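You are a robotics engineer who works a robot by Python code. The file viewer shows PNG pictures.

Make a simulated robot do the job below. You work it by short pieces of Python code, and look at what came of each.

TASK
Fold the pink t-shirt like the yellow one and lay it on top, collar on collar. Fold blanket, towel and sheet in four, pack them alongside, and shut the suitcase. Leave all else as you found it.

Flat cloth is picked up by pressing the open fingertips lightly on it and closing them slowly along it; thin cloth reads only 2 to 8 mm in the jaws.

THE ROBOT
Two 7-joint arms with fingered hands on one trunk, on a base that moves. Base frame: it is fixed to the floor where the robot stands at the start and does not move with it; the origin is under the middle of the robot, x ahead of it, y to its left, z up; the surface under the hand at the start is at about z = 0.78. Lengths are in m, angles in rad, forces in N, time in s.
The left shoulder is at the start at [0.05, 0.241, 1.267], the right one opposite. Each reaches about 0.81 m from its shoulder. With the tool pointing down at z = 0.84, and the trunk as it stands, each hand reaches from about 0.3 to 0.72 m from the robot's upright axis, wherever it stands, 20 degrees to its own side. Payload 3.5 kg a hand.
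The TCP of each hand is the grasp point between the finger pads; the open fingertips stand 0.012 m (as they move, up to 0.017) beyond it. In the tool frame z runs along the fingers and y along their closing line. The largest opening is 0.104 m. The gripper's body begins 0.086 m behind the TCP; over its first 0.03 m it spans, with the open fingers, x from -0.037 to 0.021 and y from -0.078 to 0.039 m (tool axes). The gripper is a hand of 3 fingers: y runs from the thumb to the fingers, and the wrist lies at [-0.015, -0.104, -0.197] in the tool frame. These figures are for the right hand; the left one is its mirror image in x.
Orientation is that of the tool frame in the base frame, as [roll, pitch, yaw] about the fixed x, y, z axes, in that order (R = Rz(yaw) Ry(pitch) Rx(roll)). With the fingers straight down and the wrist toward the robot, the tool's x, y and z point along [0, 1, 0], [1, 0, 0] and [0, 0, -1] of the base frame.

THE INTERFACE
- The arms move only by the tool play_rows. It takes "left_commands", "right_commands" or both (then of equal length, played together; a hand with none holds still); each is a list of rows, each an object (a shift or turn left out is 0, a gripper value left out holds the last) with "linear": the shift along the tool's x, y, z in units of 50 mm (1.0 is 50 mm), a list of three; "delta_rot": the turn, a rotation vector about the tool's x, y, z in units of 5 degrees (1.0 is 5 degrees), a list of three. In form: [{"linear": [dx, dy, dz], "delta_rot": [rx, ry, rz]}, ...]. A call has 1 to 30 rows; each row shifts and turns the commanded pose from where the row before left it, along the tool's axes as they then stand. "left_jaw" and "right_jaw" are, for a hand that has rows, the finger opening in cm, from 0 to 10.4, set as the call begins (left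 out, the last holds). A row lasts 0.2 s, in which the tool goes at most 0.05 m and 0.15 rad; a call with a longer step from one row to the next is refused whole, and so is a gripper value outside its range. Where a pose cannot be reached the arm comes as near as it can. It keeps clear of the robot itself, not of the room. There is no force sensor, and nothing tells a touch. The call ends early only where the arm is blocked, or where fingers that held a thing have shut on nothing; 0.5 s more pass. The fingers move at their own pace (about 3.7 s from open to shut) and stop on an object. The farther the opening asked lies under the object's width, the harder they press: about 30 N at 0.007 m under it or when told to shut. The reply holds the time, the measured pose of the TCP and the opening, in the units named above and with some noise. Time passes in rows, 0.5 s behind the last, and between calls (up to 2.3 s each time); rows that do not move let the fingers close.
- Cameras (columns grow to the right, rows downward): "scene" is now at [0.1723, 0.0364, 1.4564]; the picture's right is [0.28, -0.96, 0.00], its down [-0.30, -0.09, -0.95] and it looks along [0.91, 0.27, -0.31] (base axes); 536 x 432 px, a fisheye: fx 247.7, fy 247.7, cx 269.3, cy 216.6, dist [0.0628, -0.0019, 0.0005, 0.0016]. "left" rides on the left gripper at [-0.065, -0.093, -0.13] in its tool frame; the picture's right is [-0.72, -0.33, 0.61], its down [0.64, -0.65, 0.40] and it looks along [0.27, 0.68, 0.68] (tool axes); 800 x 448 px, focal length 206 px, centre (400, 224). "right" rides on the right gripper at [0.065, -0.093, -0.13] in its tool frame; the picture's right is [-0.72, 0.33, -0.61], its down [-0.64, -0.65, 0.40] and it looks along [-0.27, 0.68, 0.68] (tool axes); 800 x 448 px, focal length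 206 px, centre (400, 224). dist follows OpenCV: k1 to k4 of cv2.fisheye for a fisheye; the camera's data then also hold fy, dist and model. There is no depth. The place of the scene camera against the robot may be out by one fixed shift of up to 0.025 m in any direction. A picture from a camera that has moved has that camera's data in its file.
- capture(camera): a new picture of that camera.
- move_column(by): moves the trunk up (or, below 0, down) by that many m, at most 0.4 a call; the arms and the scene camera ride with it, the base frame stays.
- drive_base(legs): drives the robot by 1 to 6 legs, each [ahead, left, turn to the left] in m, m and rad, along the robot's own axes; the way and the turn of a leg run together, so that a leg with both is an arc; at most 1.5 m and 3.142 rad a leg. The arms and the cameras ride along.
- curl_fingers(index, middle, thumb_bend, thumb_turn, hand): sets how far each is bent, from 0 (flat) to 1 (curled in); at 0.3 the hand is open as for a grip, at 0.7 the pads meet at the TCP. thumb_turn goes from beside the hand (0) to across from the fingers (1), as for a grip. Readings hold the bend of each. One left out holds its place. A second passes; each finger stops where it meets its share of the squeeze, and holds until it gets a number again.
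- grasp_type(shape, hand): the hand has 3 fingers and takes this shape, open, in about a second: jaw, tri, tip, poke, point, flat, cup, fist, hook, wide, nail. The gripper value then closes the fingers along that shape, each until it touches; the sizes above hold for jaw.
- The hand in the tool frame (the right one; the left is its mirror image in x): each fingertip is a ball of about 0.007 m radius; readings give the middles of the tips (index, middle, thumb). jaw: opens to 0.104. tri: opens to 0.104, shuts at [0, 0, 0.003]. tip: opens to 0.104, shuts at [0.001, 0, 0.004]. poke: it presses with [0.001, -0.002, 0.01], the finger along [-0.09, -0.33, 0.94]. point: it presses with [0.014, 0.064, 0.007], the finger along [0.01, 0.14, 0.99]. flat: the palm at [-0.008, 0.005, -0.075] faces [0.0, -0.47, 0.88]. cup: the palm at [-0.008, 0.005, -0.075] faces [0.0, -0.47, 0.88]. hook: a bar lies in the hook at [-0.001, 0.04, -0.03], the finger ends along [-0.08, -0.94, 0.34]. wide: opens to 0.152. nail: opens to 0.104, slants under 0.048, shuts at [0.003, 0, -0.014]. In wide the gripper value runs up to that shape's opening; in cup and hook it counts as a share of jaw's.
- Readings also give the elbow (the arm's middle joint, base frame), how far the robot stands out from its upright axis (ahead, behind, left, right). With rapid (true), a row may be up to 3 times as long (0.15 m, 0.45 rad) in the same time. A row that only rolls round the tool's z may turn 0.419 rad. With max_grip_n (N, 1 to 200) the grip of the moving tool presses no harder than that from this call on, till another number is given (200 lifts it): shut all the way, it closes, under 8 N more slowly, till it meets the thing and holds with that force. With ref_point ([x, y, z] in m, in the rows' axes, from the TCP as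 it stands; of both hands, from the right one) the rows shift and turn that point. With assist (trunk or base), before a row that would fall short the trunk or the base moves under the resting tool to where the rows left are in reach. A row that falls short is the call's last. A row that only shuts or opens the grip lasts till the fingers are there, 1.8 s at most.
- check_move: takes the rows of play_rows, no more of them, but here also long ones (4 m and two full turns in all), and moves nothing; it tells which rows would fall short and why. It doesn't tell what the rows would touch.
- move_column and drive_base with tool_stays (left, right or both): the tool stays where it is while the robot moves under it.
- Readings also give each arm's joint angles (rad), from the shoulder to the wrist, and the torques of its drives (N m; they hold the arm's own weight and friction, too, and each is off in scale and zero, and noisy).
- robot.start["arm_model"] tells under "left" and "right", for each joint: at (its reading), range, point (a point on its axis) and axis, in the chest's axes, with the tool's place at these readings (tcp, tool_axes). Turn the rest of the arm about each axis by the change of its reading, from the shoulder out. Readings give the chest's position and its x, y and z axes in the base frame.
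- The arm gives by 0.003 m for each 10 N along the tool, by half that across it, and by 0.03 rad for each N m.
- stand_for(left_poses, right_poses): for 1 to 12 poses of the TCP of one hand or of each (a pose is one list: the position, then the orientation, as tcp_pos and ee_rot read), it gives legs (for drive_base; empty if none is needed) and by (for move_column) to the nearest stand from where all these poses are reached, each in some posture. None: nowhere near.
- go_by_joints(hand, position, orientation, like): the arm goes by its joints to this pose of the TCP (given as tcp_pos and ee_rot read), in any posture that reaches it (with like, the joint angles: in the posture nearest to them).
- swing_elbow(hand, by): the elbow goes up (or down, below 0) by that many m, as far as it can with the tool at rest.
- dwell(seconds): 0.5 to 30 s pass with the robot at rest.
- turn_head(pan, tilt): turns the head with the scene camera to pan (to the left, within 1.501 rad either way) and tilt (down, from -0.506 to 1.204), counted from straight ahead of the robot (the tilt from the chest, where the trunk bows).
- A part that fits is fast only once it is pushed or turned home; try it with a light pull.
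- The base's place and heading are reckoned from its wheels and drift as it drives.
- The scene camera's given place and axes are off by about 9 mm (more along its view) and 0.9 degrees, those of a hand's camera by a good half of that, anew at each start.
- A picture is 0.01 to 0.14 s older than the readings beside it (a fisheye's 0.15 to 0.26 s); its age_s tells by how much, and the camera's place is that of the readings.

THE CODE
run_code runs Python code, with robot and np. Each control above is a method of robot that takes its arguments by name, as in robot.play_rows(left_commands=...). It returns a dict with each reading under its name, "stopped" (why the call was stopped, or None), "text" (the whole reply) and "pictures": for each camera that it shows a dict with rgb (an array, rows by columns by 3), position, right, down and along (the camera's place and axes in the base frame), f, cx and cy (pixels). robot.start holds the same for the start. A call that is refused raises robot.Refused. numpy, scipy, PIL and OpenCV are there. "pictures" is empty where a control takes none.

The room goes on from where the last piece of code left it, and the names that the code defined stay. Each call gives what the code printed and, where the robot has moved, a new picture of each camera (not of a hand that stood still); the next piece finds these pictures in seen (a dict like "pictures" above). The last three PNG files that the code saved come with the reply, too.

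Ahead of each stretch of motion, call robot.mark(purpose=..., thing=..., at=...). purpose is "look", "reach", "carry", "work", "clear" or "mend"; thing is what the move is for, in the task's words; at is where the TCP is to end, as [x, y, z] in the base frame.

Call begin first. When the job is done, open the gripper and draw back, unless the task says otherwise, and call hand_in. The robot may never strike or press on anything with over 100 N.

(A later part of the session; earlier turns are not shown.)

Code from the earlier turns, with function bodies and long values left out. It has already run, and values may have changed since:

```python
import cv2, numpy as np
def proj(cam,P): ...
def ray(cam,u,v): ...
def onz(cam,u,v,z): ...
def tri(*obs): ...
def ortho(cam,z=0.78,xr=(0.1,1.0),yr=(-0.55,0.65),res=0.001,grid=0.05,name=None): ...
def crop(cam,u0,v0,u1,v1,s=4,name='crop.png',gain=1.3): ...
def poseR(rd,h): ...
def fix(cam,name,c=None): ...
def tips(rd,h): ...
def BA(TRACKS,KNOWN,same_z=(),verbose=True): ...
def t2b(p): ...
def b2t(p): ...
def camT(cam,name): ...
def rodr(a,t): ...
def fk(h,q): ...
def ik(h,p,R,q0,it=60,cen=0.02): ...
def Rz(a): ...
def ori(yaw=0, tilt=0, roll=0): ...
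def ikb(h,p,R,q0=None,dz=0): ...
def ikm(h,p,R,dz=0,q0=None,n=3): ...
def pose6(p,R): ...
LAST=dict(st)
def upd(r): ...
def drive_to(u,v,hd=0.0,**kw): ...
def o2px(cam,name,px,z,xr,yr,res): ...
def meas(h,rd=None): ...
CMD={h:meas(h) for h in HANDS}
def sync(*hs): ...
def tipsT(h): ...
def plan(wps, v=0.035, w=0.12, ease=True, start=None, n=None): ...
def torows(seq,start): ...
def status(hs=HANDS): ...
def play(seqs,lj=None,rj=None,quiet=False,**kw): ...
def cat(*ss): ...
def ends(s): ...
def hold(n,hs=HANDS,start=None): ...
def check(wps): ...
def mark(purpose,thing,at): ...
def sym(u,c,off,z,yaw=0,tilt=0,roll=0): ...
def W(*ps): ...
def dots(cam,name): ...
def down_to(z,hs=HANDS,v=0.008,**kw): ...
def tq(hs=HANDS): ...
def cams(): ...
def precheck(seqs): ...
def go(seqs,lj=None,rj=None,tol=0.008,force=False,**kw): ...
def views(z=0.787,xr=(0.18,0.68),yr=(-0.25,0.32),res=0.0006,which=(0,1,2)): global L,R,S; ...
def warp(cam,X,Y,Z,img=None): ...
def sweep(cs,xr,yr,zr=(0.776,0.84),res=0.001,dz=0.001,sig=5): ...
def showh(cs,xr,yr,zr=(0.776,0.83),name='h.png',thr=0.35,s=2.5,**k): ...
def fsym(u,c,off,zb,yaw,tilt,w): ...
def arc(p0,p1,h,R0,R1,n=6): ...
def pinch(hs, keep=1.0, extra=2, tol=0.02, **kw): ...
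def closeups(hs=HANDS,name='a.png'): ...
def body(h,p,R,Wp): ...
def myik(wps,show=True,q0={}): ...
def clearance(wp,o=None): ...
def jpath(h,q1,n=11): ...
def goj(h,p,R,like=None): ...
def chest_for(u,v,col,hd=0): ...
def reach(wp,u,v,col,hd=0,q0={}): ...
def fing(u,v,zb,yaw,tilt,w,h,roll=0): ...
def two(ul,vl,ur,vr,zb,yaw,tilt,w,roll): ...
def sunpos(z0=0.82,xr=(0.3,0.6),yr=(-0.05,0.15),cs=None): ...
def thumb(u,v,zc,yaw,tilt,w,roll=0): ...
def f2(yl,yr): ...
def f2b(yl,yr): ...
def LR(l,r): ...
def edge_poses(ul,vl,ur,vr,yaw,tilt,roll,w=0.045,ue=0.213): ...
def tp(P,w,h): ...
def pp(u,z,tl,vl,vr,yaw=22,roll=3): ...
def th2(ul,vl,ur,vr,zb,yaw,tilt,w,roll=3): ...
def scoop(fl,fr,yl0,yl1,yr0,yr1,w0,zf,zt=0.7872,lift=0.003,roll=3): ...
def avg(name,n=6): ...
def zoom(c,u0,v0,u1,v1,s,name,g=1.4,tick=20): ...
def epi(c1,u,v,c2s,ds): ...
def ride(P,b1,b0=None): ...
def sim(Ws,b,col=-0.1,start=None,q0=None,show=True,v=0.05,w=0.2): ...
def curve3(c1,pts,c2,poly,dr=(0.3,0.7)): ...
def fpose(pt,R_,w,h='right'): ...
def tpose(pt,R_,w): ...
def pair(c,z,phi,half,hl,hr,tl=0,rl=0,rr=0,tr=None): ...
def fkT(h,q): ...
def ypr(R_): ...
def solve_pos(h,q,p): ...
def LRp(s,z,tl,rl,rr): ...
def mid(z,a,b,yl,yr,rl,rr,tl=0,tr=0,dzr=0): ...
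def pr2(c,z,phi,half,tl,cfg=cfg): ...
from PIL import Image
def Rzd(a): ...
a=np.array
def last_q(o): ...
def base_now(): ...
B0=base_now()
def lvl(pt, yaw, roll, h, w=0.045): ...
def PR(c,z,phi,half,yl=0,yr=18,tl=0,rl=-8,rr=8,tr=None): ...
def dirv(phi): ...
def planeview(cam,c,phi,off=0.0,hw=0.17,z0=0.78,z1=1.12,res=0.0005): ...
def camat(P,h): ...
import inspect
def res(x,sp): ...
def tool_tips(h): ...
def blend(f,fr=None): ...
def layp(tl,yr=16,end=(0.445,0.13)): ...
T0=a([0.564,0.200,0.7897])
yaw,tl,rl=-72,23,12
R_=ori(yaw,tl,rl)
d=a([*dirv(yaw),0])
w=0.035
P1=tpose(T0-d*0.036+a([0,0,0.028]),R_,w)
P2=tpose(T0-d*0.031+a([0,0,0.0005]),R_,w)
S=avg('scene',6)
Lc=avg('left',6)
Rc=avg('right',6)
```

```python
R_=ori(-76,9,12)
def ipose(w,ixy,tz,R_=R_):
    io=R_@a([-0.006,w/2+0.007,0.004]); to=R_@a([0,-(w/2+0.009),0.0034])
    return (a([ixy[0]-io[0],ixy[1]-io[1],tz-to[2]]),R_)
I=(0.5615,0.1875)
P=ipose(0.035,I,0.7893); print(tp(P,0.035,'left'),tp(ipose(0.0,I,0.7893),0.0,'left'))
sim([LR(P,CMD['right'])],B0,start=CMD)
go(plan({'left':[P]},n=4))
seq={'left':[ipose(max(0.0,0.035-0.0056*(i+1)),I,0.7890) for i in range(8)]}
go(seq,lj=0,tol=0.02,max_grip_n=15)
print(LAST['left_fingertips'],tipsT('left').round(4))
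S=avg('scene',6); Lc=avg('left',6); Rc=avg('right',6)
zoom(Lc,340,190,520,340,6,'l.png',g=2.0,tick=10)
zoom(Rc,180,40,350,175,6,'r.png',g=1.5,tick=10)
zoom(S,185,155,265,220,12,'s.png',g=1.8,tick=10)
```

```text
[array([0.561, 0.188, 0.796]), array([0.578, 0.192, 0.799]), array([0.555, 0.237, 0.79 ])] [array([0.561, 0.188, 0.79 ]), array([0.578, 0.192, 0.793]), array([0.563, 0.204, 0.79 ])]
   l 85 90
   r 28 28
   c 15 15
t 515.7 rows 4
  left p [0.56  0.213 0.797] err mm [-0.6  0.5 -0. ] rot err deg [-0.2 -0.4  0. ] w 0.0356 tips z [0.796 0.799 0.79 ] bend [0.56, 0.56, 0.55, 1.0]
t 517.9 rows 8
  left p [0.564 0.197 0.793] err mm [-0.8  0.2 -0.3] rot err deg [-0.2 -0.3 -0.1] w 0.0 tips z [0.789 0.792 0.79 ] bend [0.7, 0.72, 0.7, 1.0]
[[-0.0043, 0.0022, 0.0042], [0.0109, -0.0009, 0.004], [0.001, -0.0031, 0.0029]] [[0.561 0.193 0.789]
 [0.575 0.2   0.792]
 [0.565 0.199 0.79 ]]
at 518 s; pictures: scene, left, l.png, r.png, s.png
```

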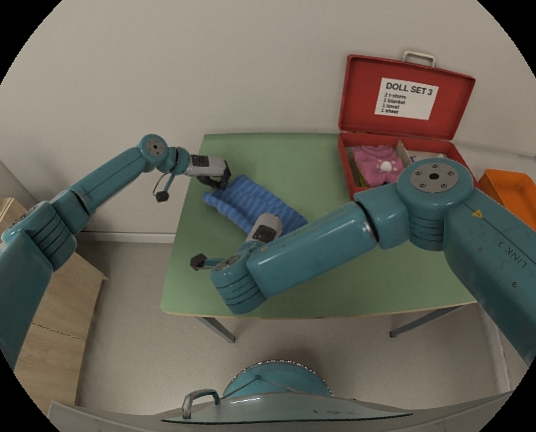

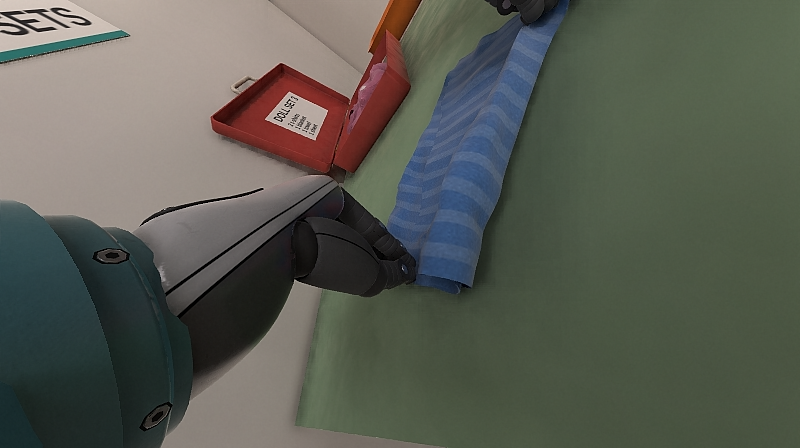

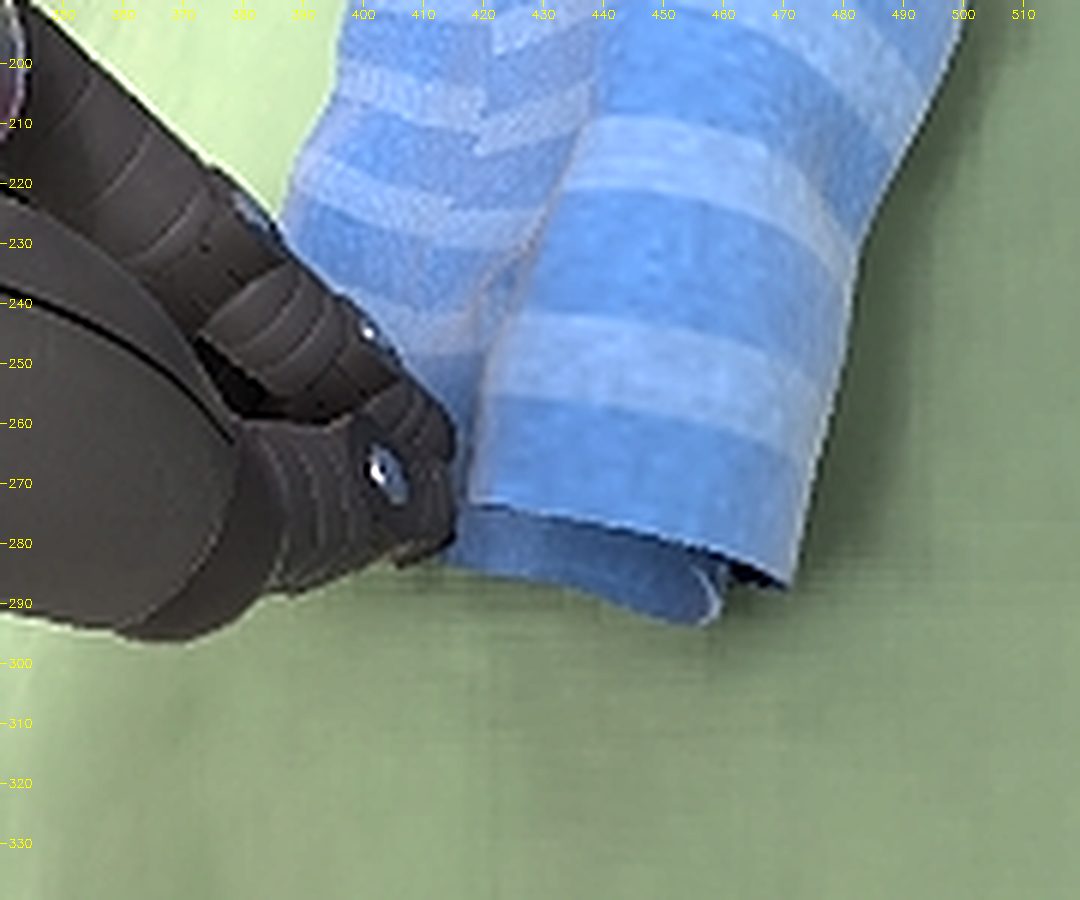

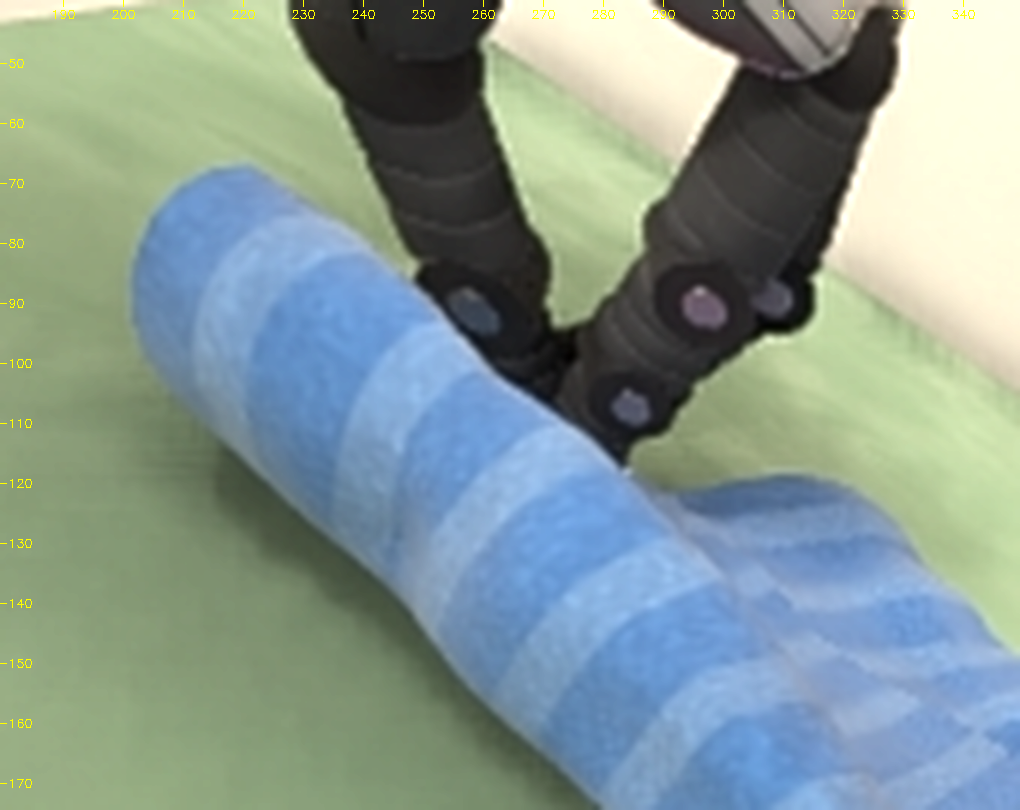

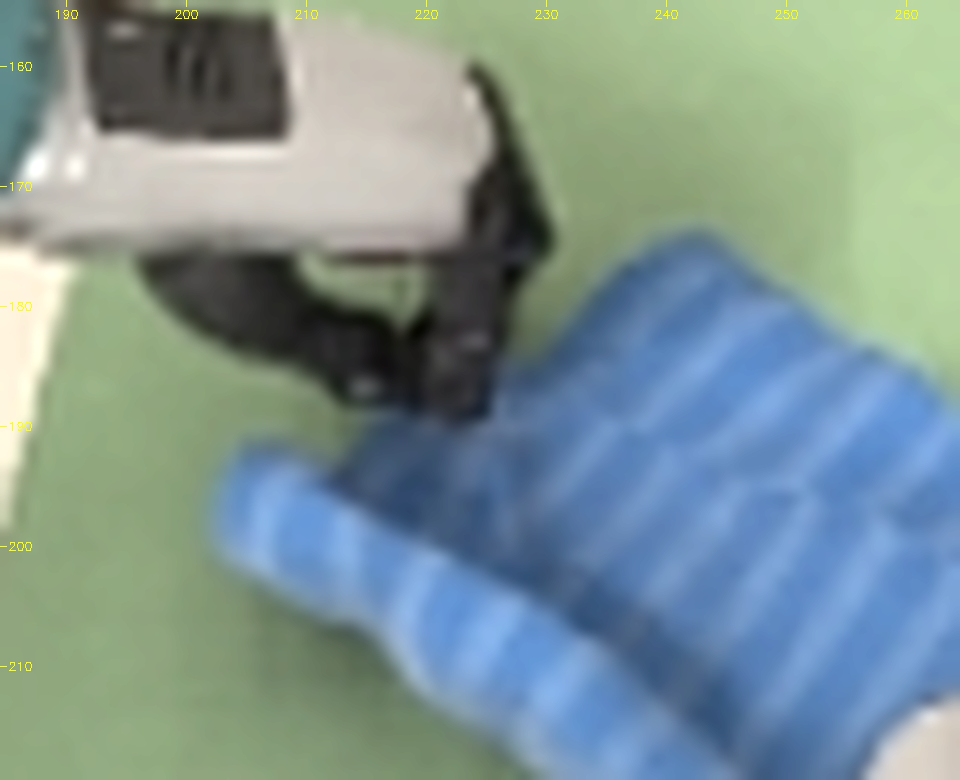

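```python
def ip(ixy,iz,R_): 
    return (a([*ixy,iz])-R_@a([-0.0043,0.0022,0.0042]),R_)
R1=ori(-76,3,12); I0=a([0.5625,0.1965]); dv=a([0.82,-0.57])
Pw=[ip((0.561,0.1935),0.7925,ori(-76,7,12)),ip(I0,0.7915,R1),ip(I0,0.7880,R1)]
mark('work','sheet',ip(I0+dv*0.05,0.788,R1)[0])
sim([LR(ip(I0+dv*0.055,0.788,ori(-84,5,16)),CMD['right'])],B0,start=CMD)
s1={'left':Pw+[Pw[-1]]}
s2=plan({'left':[ip(I0+dv*0.022,0.7880,ori(-79,3,13))]},start=ends(s1),n=4)
go(cat(s1,s2))
S=avg('scene',6); Lc=avg('left',6); Rc=avg('right',6)
zoom(Lc,340,150,540,330,5,'l.png',g=2.0,tick=10)
zoom(Rc,180,40,440,240,4,'r.png',g=1.5,tick=10)
zoom(S,185,155,315,245,8,'s.png',g=1.8,tick=10)
```

```text
l 60 --
   r 28 28
   c 14 10
t 520.1 rows 8
  left p [0.582 0.187 0.793] err mm [-1.6 -0.   0.5] rot err deg [-0.3  0.2  0.1] w 0.0 tips z [0.788 0.792 0.791] bend [0.71, 0.72, 0.7, 1.0]
at 522 s; pictures: scene, left, l.png, r.png, s.png
```

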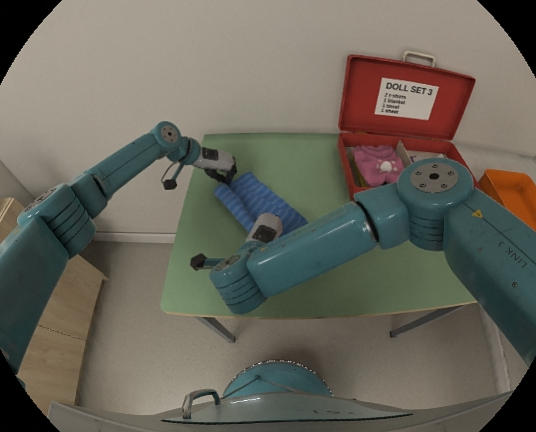

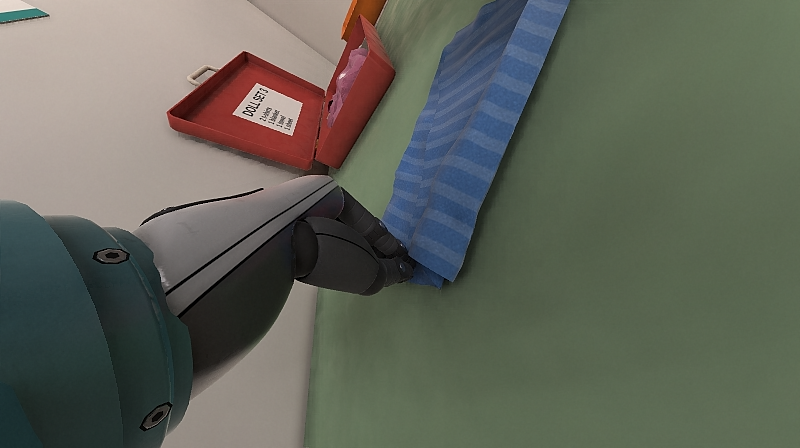

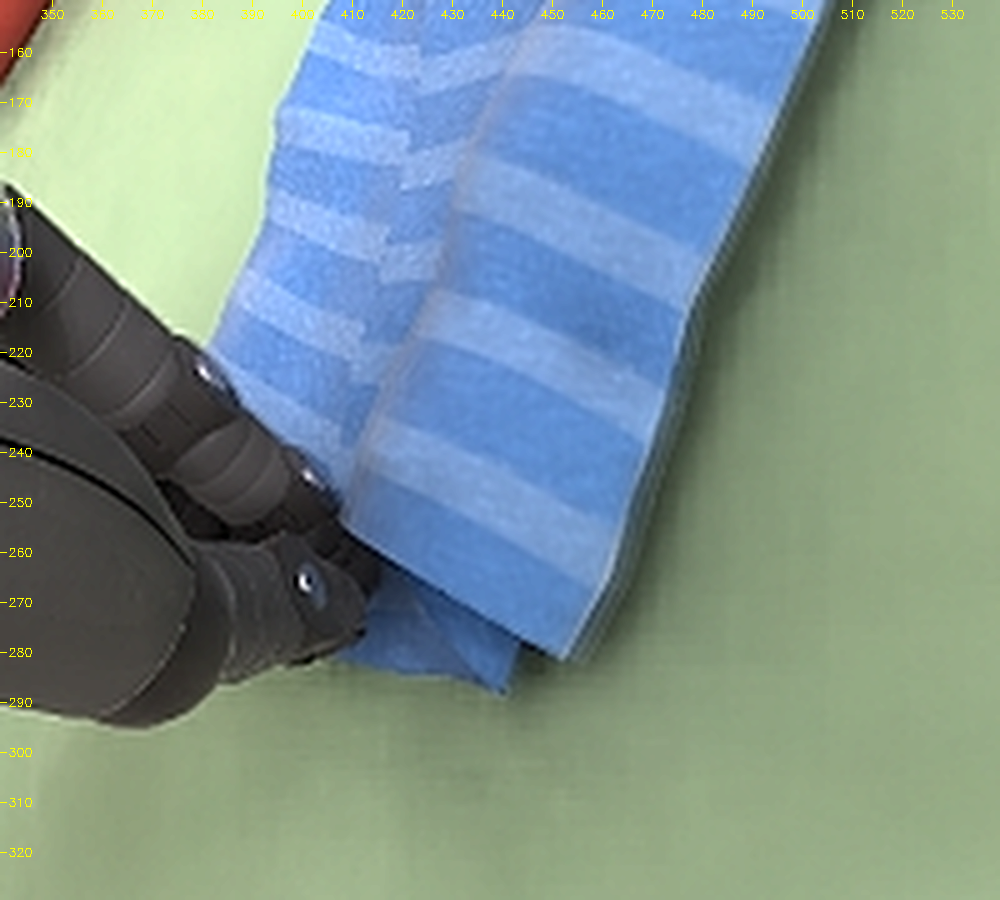

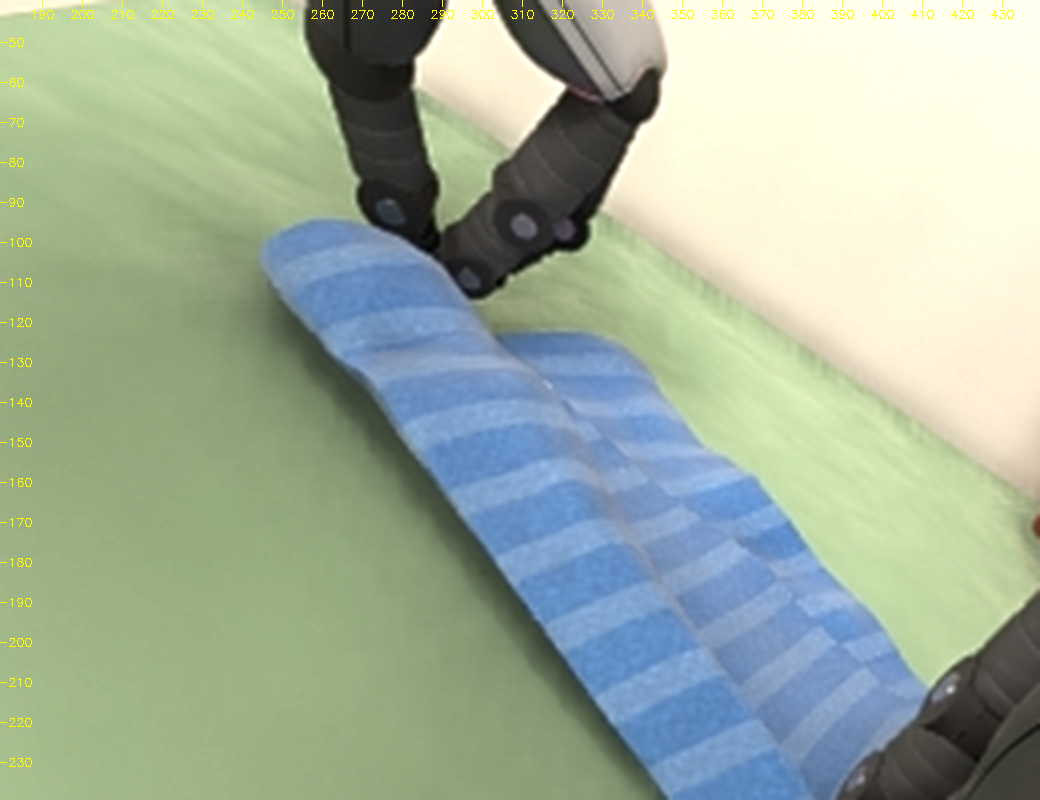

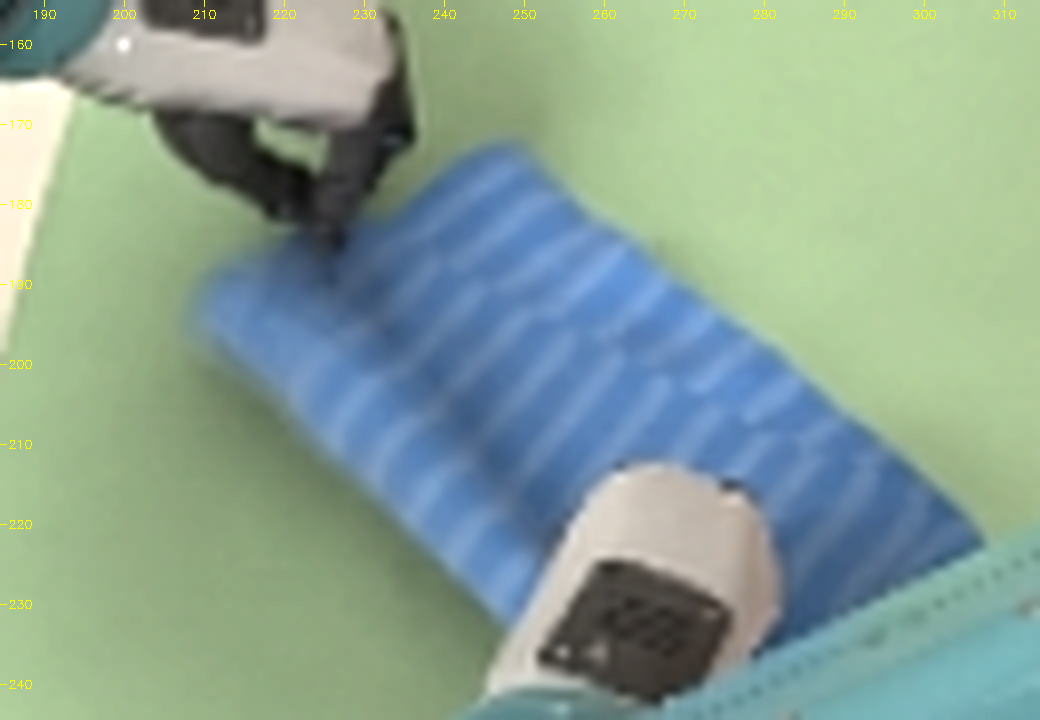

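```python
S=avg('scene',10)
print('M',tri((S,248.5,172),(Rc,330,123)), onz(S,248.5,172,0.787).round(3))
for q in ((256,180),(263,184),(272,191),(282,199),(232,183),(239,187),(245,190),(252,194),(258,196)): print(q,onz(S,*q,0.786).round(3))
for yaw,rl in ((-60,10),(-70,12),(-80,14),(-90,18)):
    P=lvl((0.587,0.147,0.7885),yaw,rl,'left',0.04); print(yaw,rl,tp(P,0.04,'left'))
    sim([LR((P[0]+a([0,0,0.04]),P[1]),CMD['right']),LR(P,CMD['right'])],B0,start=CMD)
```

```text
M (array([0.618, 0.132, 0.789]), [0.0042, 0.0042]) [0.618 0.128 0.787]
(256, 180) [0.587 0.105 0.786]
(263, 184) [0.571 0.085 0.786]
(272, 191) [0.546 0.061 0.786]
(282, 199) [0.518 0.035 0.786]
(232, 183) [0.577 0.172 0.786]
(239, 187) [0.561 0.151 0.786]
(245, 190) [0.55  0.134 0.786]
(252, 194) [0.536 0.114 0.786]
(258, 196) [0.529 0.098 0.786]
-60 10 [array([0.61 , 0.096, 0.788]), array([0.624, 0.104, 0.79 ]), array([0.587, 0.147, 0.788])]
   l 68 63 56
   r 28 28 28
   c 12  9  9
-70 12 [array([0.601, 0.093, 0.787]), array([0.616, 0.099, 0.79 ]), array([0.587, 0.146, 0.788])]
   l 67 62 55
   r 28 28 28
   c 12 10 10
-80 14 [array([0.591, 0.091, 0.787]), array([0.607, 0.094, 0.791]), array([0.587, 0.146, 0.788])]
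   l 66 60 46
   r 28 28 28
   c 13 12 10
-90 18 [array([0.581, 0.091, 0.787]), array([0.598, 0.091, 0.792]), array([0.587, 0.146, 0.788])]
   l 67 62 47
   r 28 28 28
   c 13 12 10
at 526 s; pictures: none, as the robot has not moved
```

```python
p,R=CMD['left']
P=lvl((0.578,0.150,0.7885),-85,16,'left',0.04); pre=(P[0]+a([0,0,0.035]),P[1])
mark('mend','sheet',P[0])
s1=plan({'left':[(p+a([0.002,-0.002,0.012]),R)]},n=2,ease=False)
go(s1)
go(plan({'left':[(p+a([0.002,-0.025,0.038]),ori(-82,3,15)),pre]},n=8),lj=4.0)
S=avg('scene',6); Lc=avg('left',6); Rc=avg('right',6)
ims=[ortho(c,0.786,(0.45,0.68),(0.0,0.26),0.00045,grid=0.02) for c in (Lc,S)]; Image.fromarray(np.hstack(ims)).save('o.png')
zoom(Lc,340,170,580,400,4,'l.png',g=2.0,tick=10)
```

```text
t 526.6 rows 2
  left p [0.585 0.185 0.805] err mm [-0.7  0.4  0.2] rot err deg [-0.3  0.2  0.2] w 0.0 tips z [0.801 0.803 0.803] bend [0.7, 0.71, 0.7, 1.0]
t 528.8 rows 8
  left p [0.578 0.121 0.827] err mm [-1.2 -0.1  0.5] rot err deg [-0.3  0.1  0. ] w 0.0392 tips z [0.823 0.827 0.824] bend [0.55, 0.54, 0.55, 1.0]
at 529 s; pictures: scene, left, o.png, l.png
```

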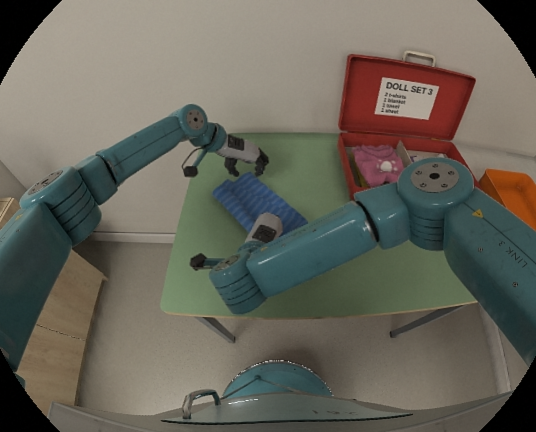

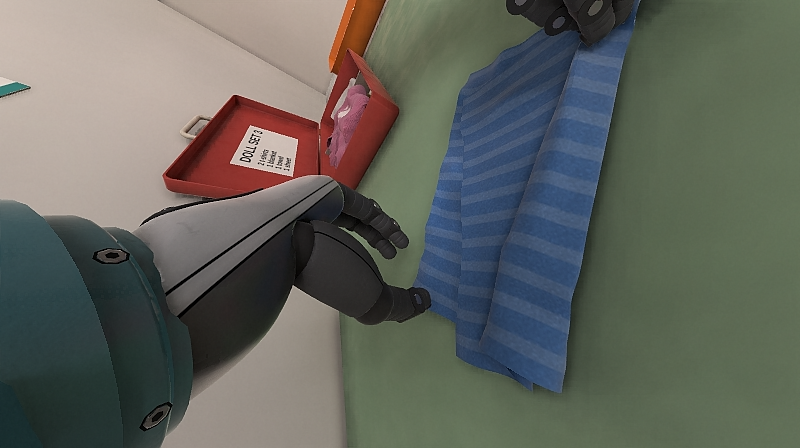

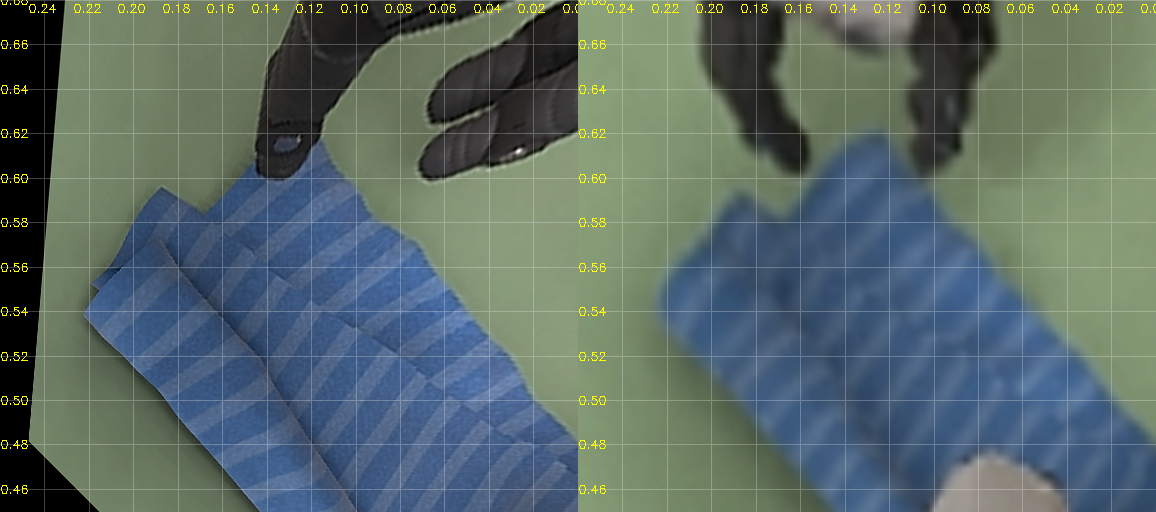

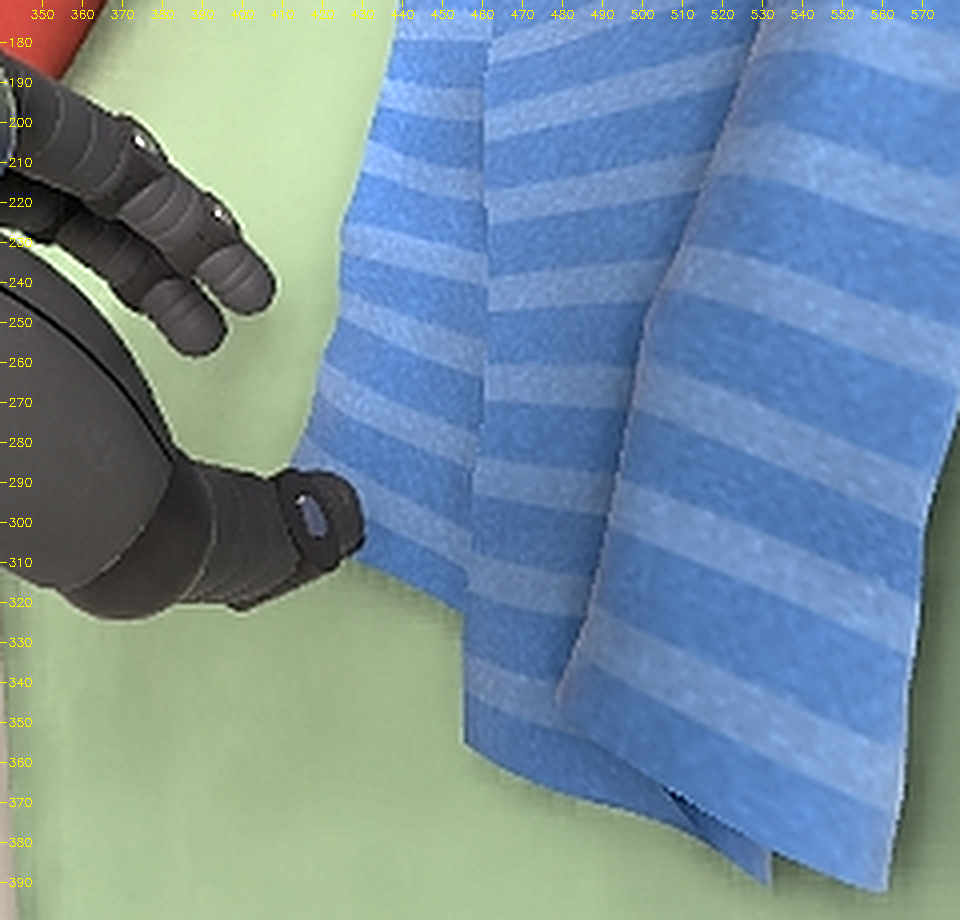

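```python
for rl in (0,4,8):
    P=lvl((0.581,0.1455,0.7868),-58,rl,'left',0.027); print(rl,tp(P,0.027,'left'))
    sim([LR((P[0]+a([0,0,0.015]),P[1]),CMD['right']),LR(P,CMD['right'])],B0,start=CMD)
P=lvl((0.581,0.1455,0.7868),-58,4,'left',0.027)
go(plan({'left':[(P[0]+a([0,0,0.016]),P[1]),P]},v=0.012,w=0.11),lj=2.7)
print(tipsT('left').round(4))
Lc=avg('left',4); zoom(Lc,340,190,520,340,6,'l0.png',g=2.0,tick=10)
```

```text
0 [array([0.598, 0.106, 0.787]), array([0.613, 0.115, 0.787]), array([0.581, 0.145, 0.787])]
   l 63 59 49 26
   r 28 28 28 28
   c 12 11 11 10
4 [array([0.599, 0.106, 0.787]), array([0.613, 0.115, 0.787]), array([0.581, 0.145, 0.787])]
   l 64 61 54
   r 28 28 28
   c 11 10  9
8 [array([0.599, 0.106, 0.786]), array([0.613, 0.115, 0.788]), array([0.581, 0.145, 0.787])]
   l 66 65 61
   r 28 28 28
   c 11  9  8
t 530.9 rows 9
  left p [0.592 0.127 0.793] err mm [-0.6  0.   2.5] rot err deg [-0.1 -0.2  0.1] w 0.027 tips z [0.789 0.79  0.789] bend [0.6, 0.6, 0.6, 1.0]
[[0.598 0.107 0.789]
 [0.612 0.116 0.79 ]
 [0.581 0.145 0.789]]
at 531 s; pictures: scene, left, l0.png
```

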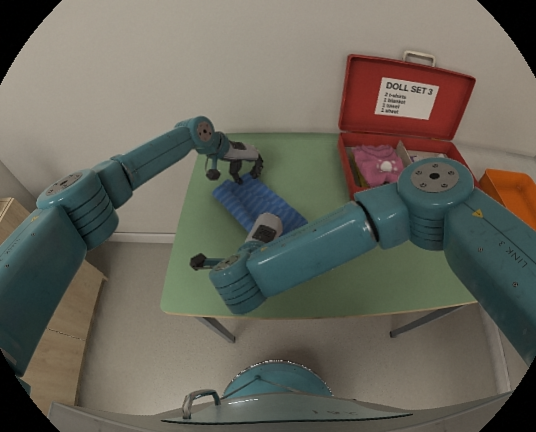

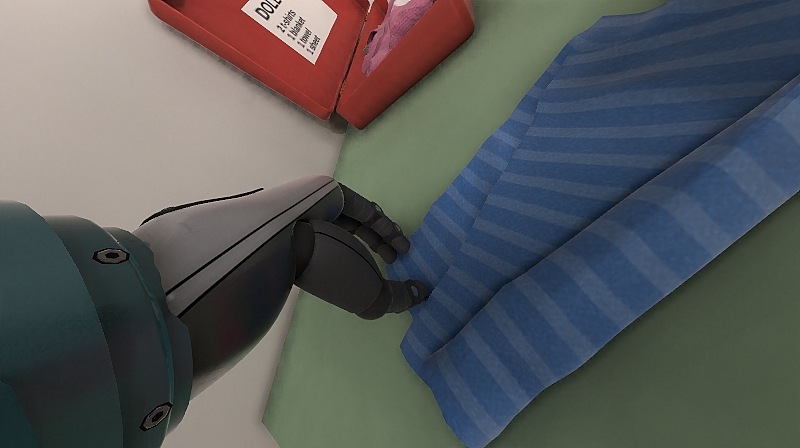

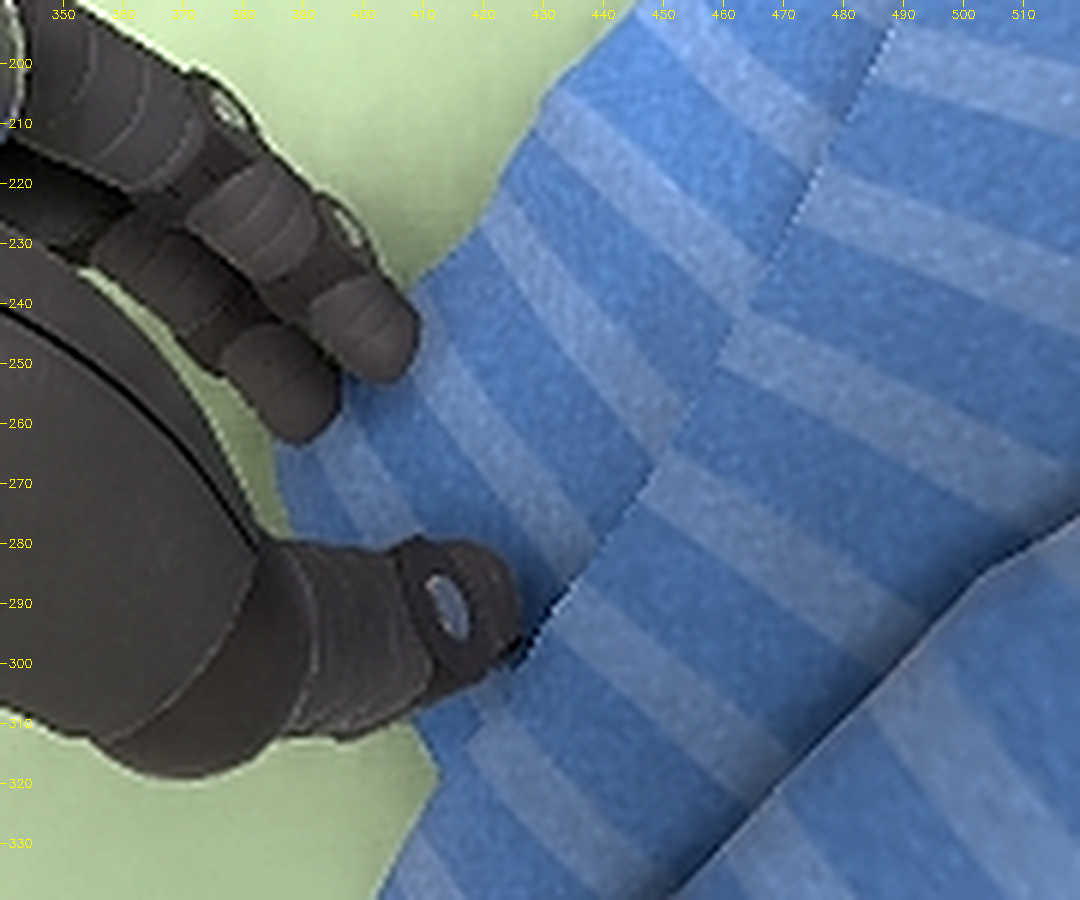

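```python
CMD['left']=(CMD['left'][0],CMD['left'][1])
pinch(('left',),keep=0.85,max_grip_n=15)
print(LAST['left_fingertips'],tipsT('left').round(4))
S=avg('scene',6); Lc=avg('left',6)
zoom(Lc,340,190,520,340,6,'l.png',g=2.0,tick=10)
zoom(S,200,145,290,220,11,'s.png',g=1.8,tick=10)
```

```text
t 532.7 rows 7
  left p [0.586 0.136 0.793] err mm [-0.3 -0.5  3.1] rot err deg [-0.1 -0.3  0.1] w 0.0 tips z [0.788 0.79  0.79 ] bend [0.68, 0.71, 0.7, 1.0]
[[-0.0061, 0.0048, 0.0046], [0.0117, 0.0036, 0.004], [0.0013, -0.0061, 0.0037]] [[0.584 0.129 0.788]
 [0.598 0.139 0.79 ]
 [0.584 0.142 0.79 ]]
at 533 s; pictures: scene, left, l.png, s.png
```

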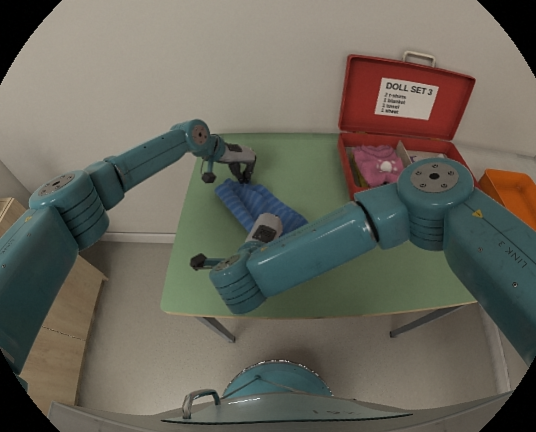

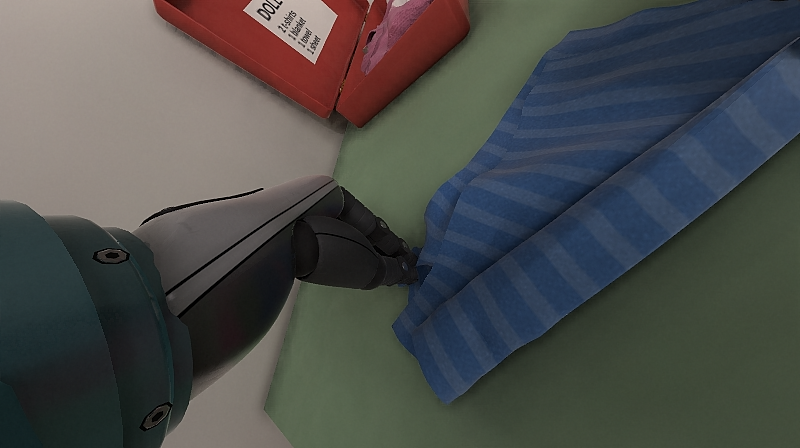

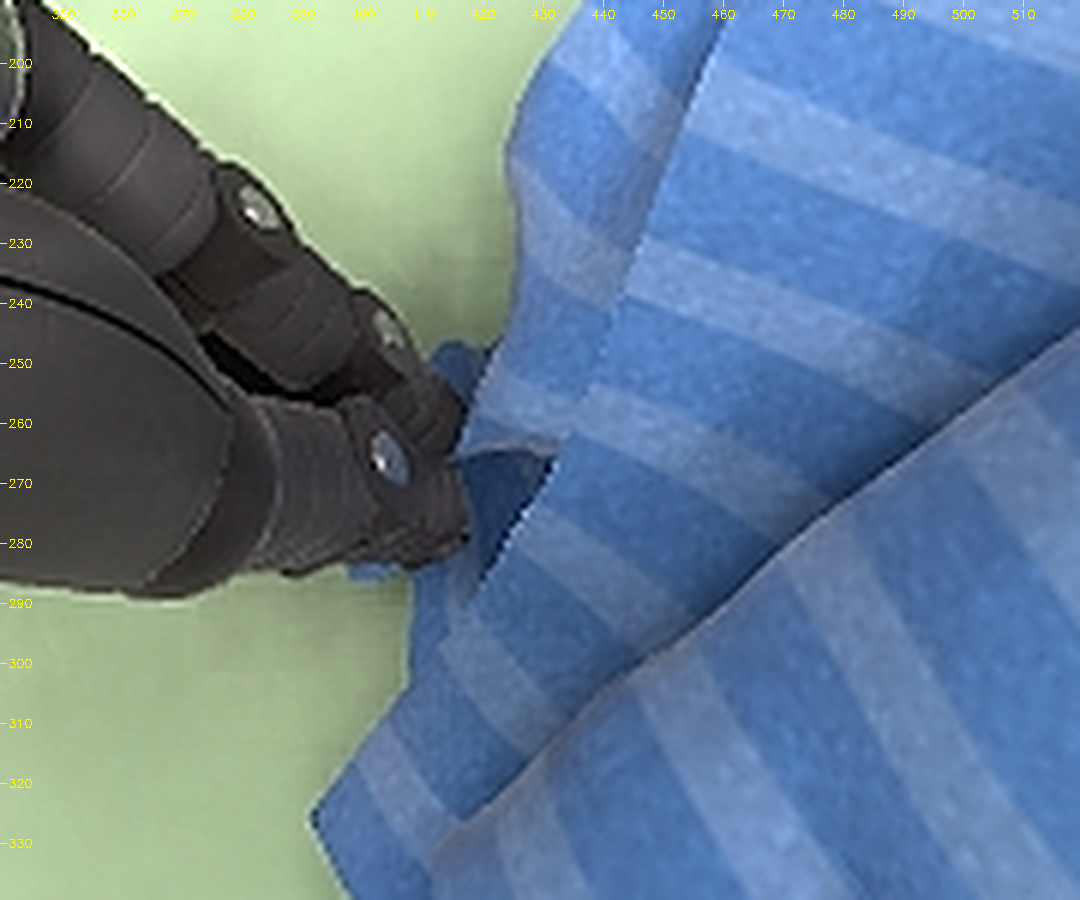

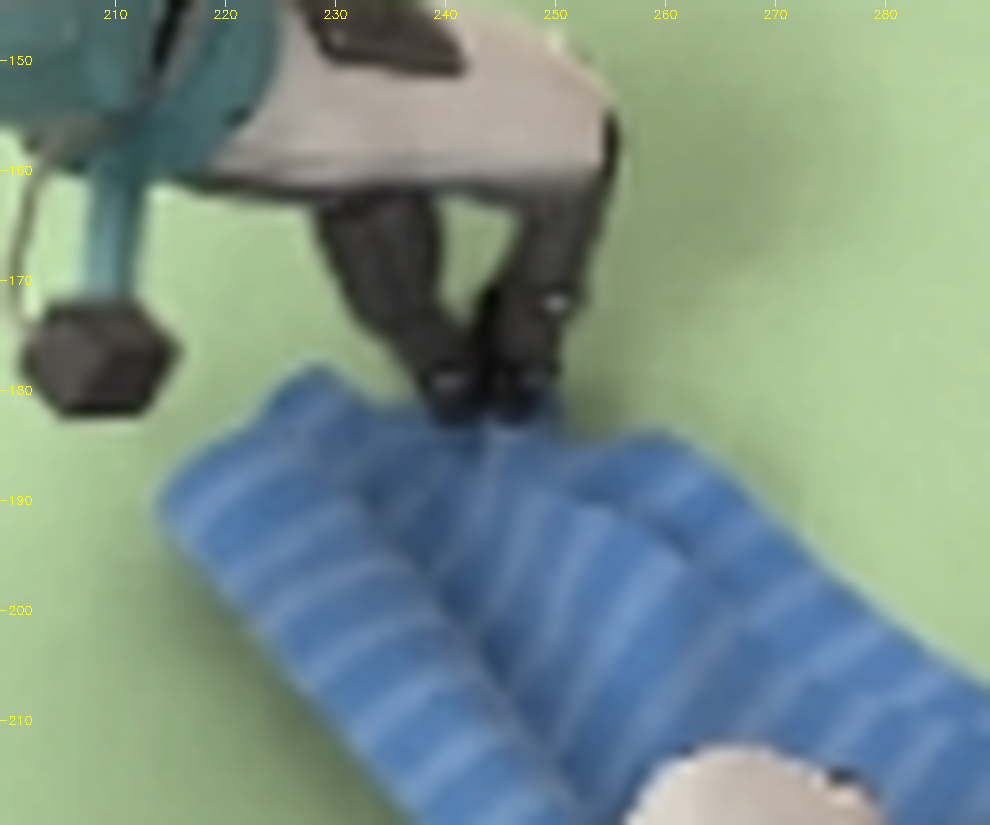

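```python
p,R=CMD['right']; f=a([*dirv(-26),0])
pre=(a([0.422,-0.02,0.845]),ori(-42,2,4))
o=sim([LR(CMD['left'],(p+a([0,0,0.035]),R)),LR(CMD['left'],pre),LR(CMD['left'],(a([0.422,-0.02,0.793]),ori(-45,0,0)))],B0,start=CMD)
mark('mend','sheet',(0.422,-0.02,0.793))
s1=plan({'right':[(p+a([0,0,0.001]),R)]},n=4)
s2=plan({'right':[(p+f*0.002+a([0,-0.004,0.03]),R),(a([0.405,0.03,0.85]),ori(-34,8,6)),pre]},start=ends(s1),v=0.025)
go(cat(s1,s2),rj=3.4)
S=avg('scene',6); Lc=avg('left',6); Rc=avg('right',6)
ims=[ortho(c,0.786,(0.32,0.56),(-0.08,0.18),0.00045,grid=0.02) for c in (Lc,Rc)]; Image.fromarray(np.hstack(ims)).save('o.png')
zoom(Rc,220,160,460,400,4,'r.png',g=1.6,tick=10)
```

```text
l 62 62 62 62
   r 28 35 39 43
   c  9 10  9  7
t 536.9 rows 12
  right p [ 0.421 -0.02   0.844] err mm [-0.6 -0.2 -1. ] rot err deg [ 0.1 -0.2  0.3] w 0.032 tips z [0.842 0.84  0.84 ] bend [0.57, 0.57, 0.57, 1.0]
at 537 s; pictures: scene, right, o.png, r.png
```

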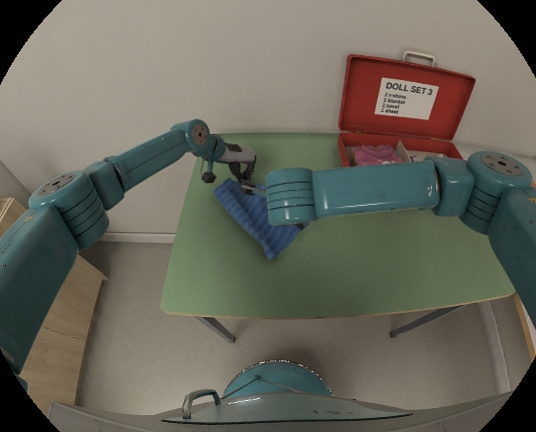

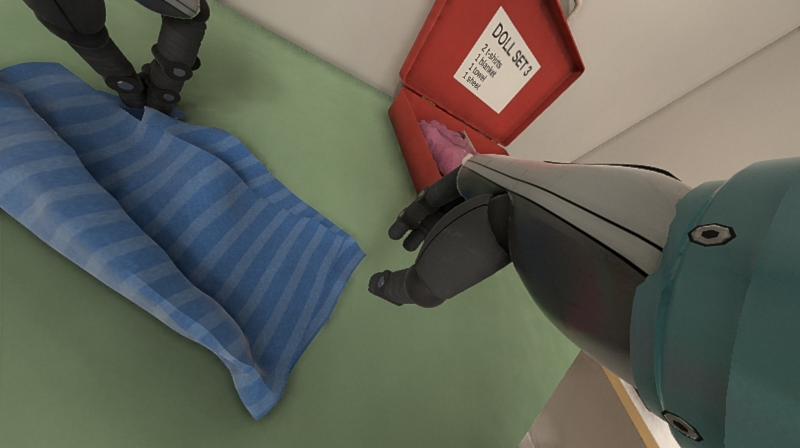

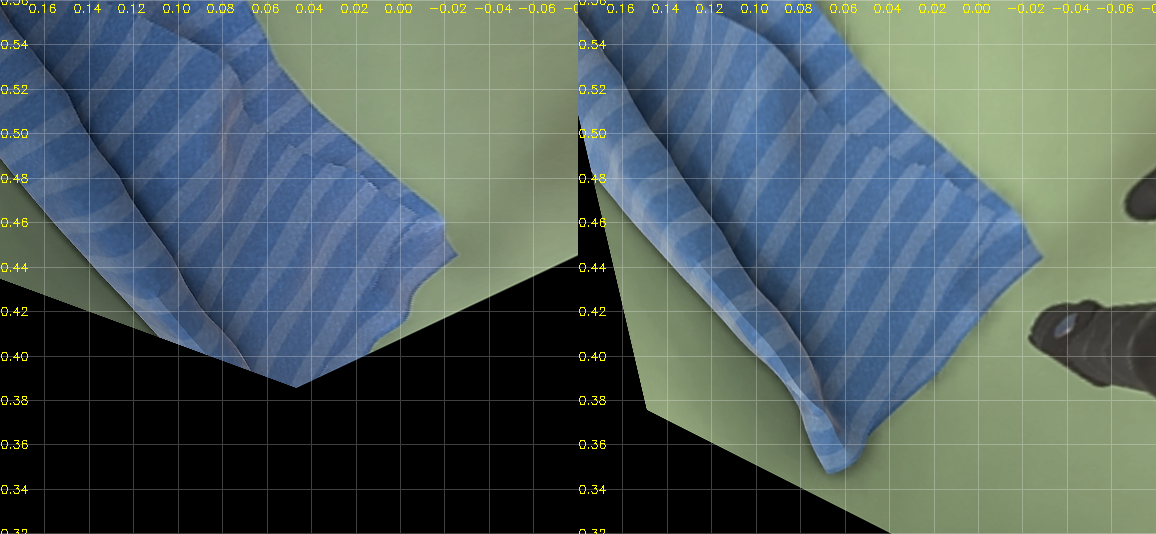

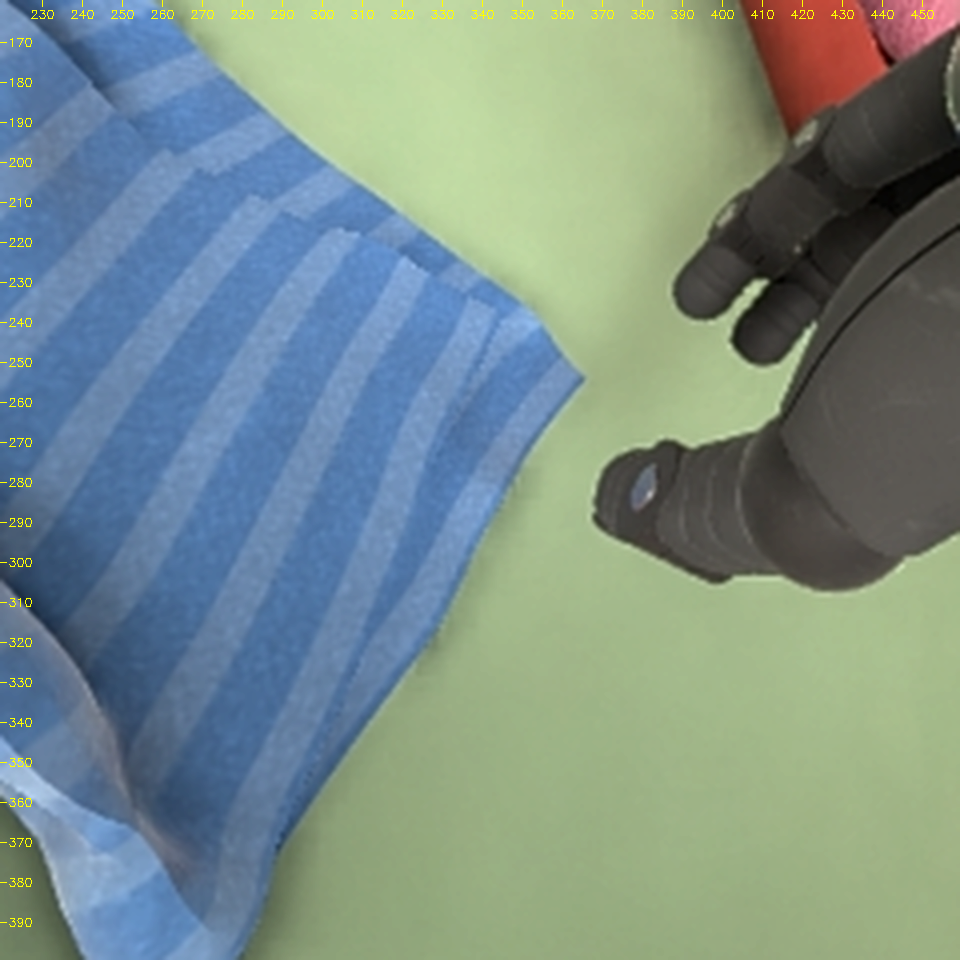

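```python
P=lvl((0.416,0.0055,0.7868),-47,-3,'right',0.025); print(tp(P,0.025,'right'))
go(plan({'right':[(P[0]+a([0,0,0.016]),P[1]),P]},v=0.014,w=0.11),rj=2.5)
print(tipsT('right').round(4))
Rc=avg('right',6); zoom(Rc,290,190,450,340,6,'r.png',g=1.8,tick=10)
```

```text
[array([ 0.448, -0.02 ,  0.787]), array([ 0.435, -0.032,  0.787]), array([0.416, 0.005, 0.787])]
t 538.7 rows 7
  right p [ 0.43  -0.01   0.792] err mm [-0.2 -0.1  1.8] rot err deg [0.1 0.  0.3] w 0.0252 tips z [0.788 0.789 0.789] bend [0.61, 0.61, 0.61, 1.0]
[[ 0.448 -0.02   0.788]
 [ 0.436 -0.032  0.789]
 [ 0.416  0.004  0.789]]
at 539 s; pictures: scene, right, r.png
```

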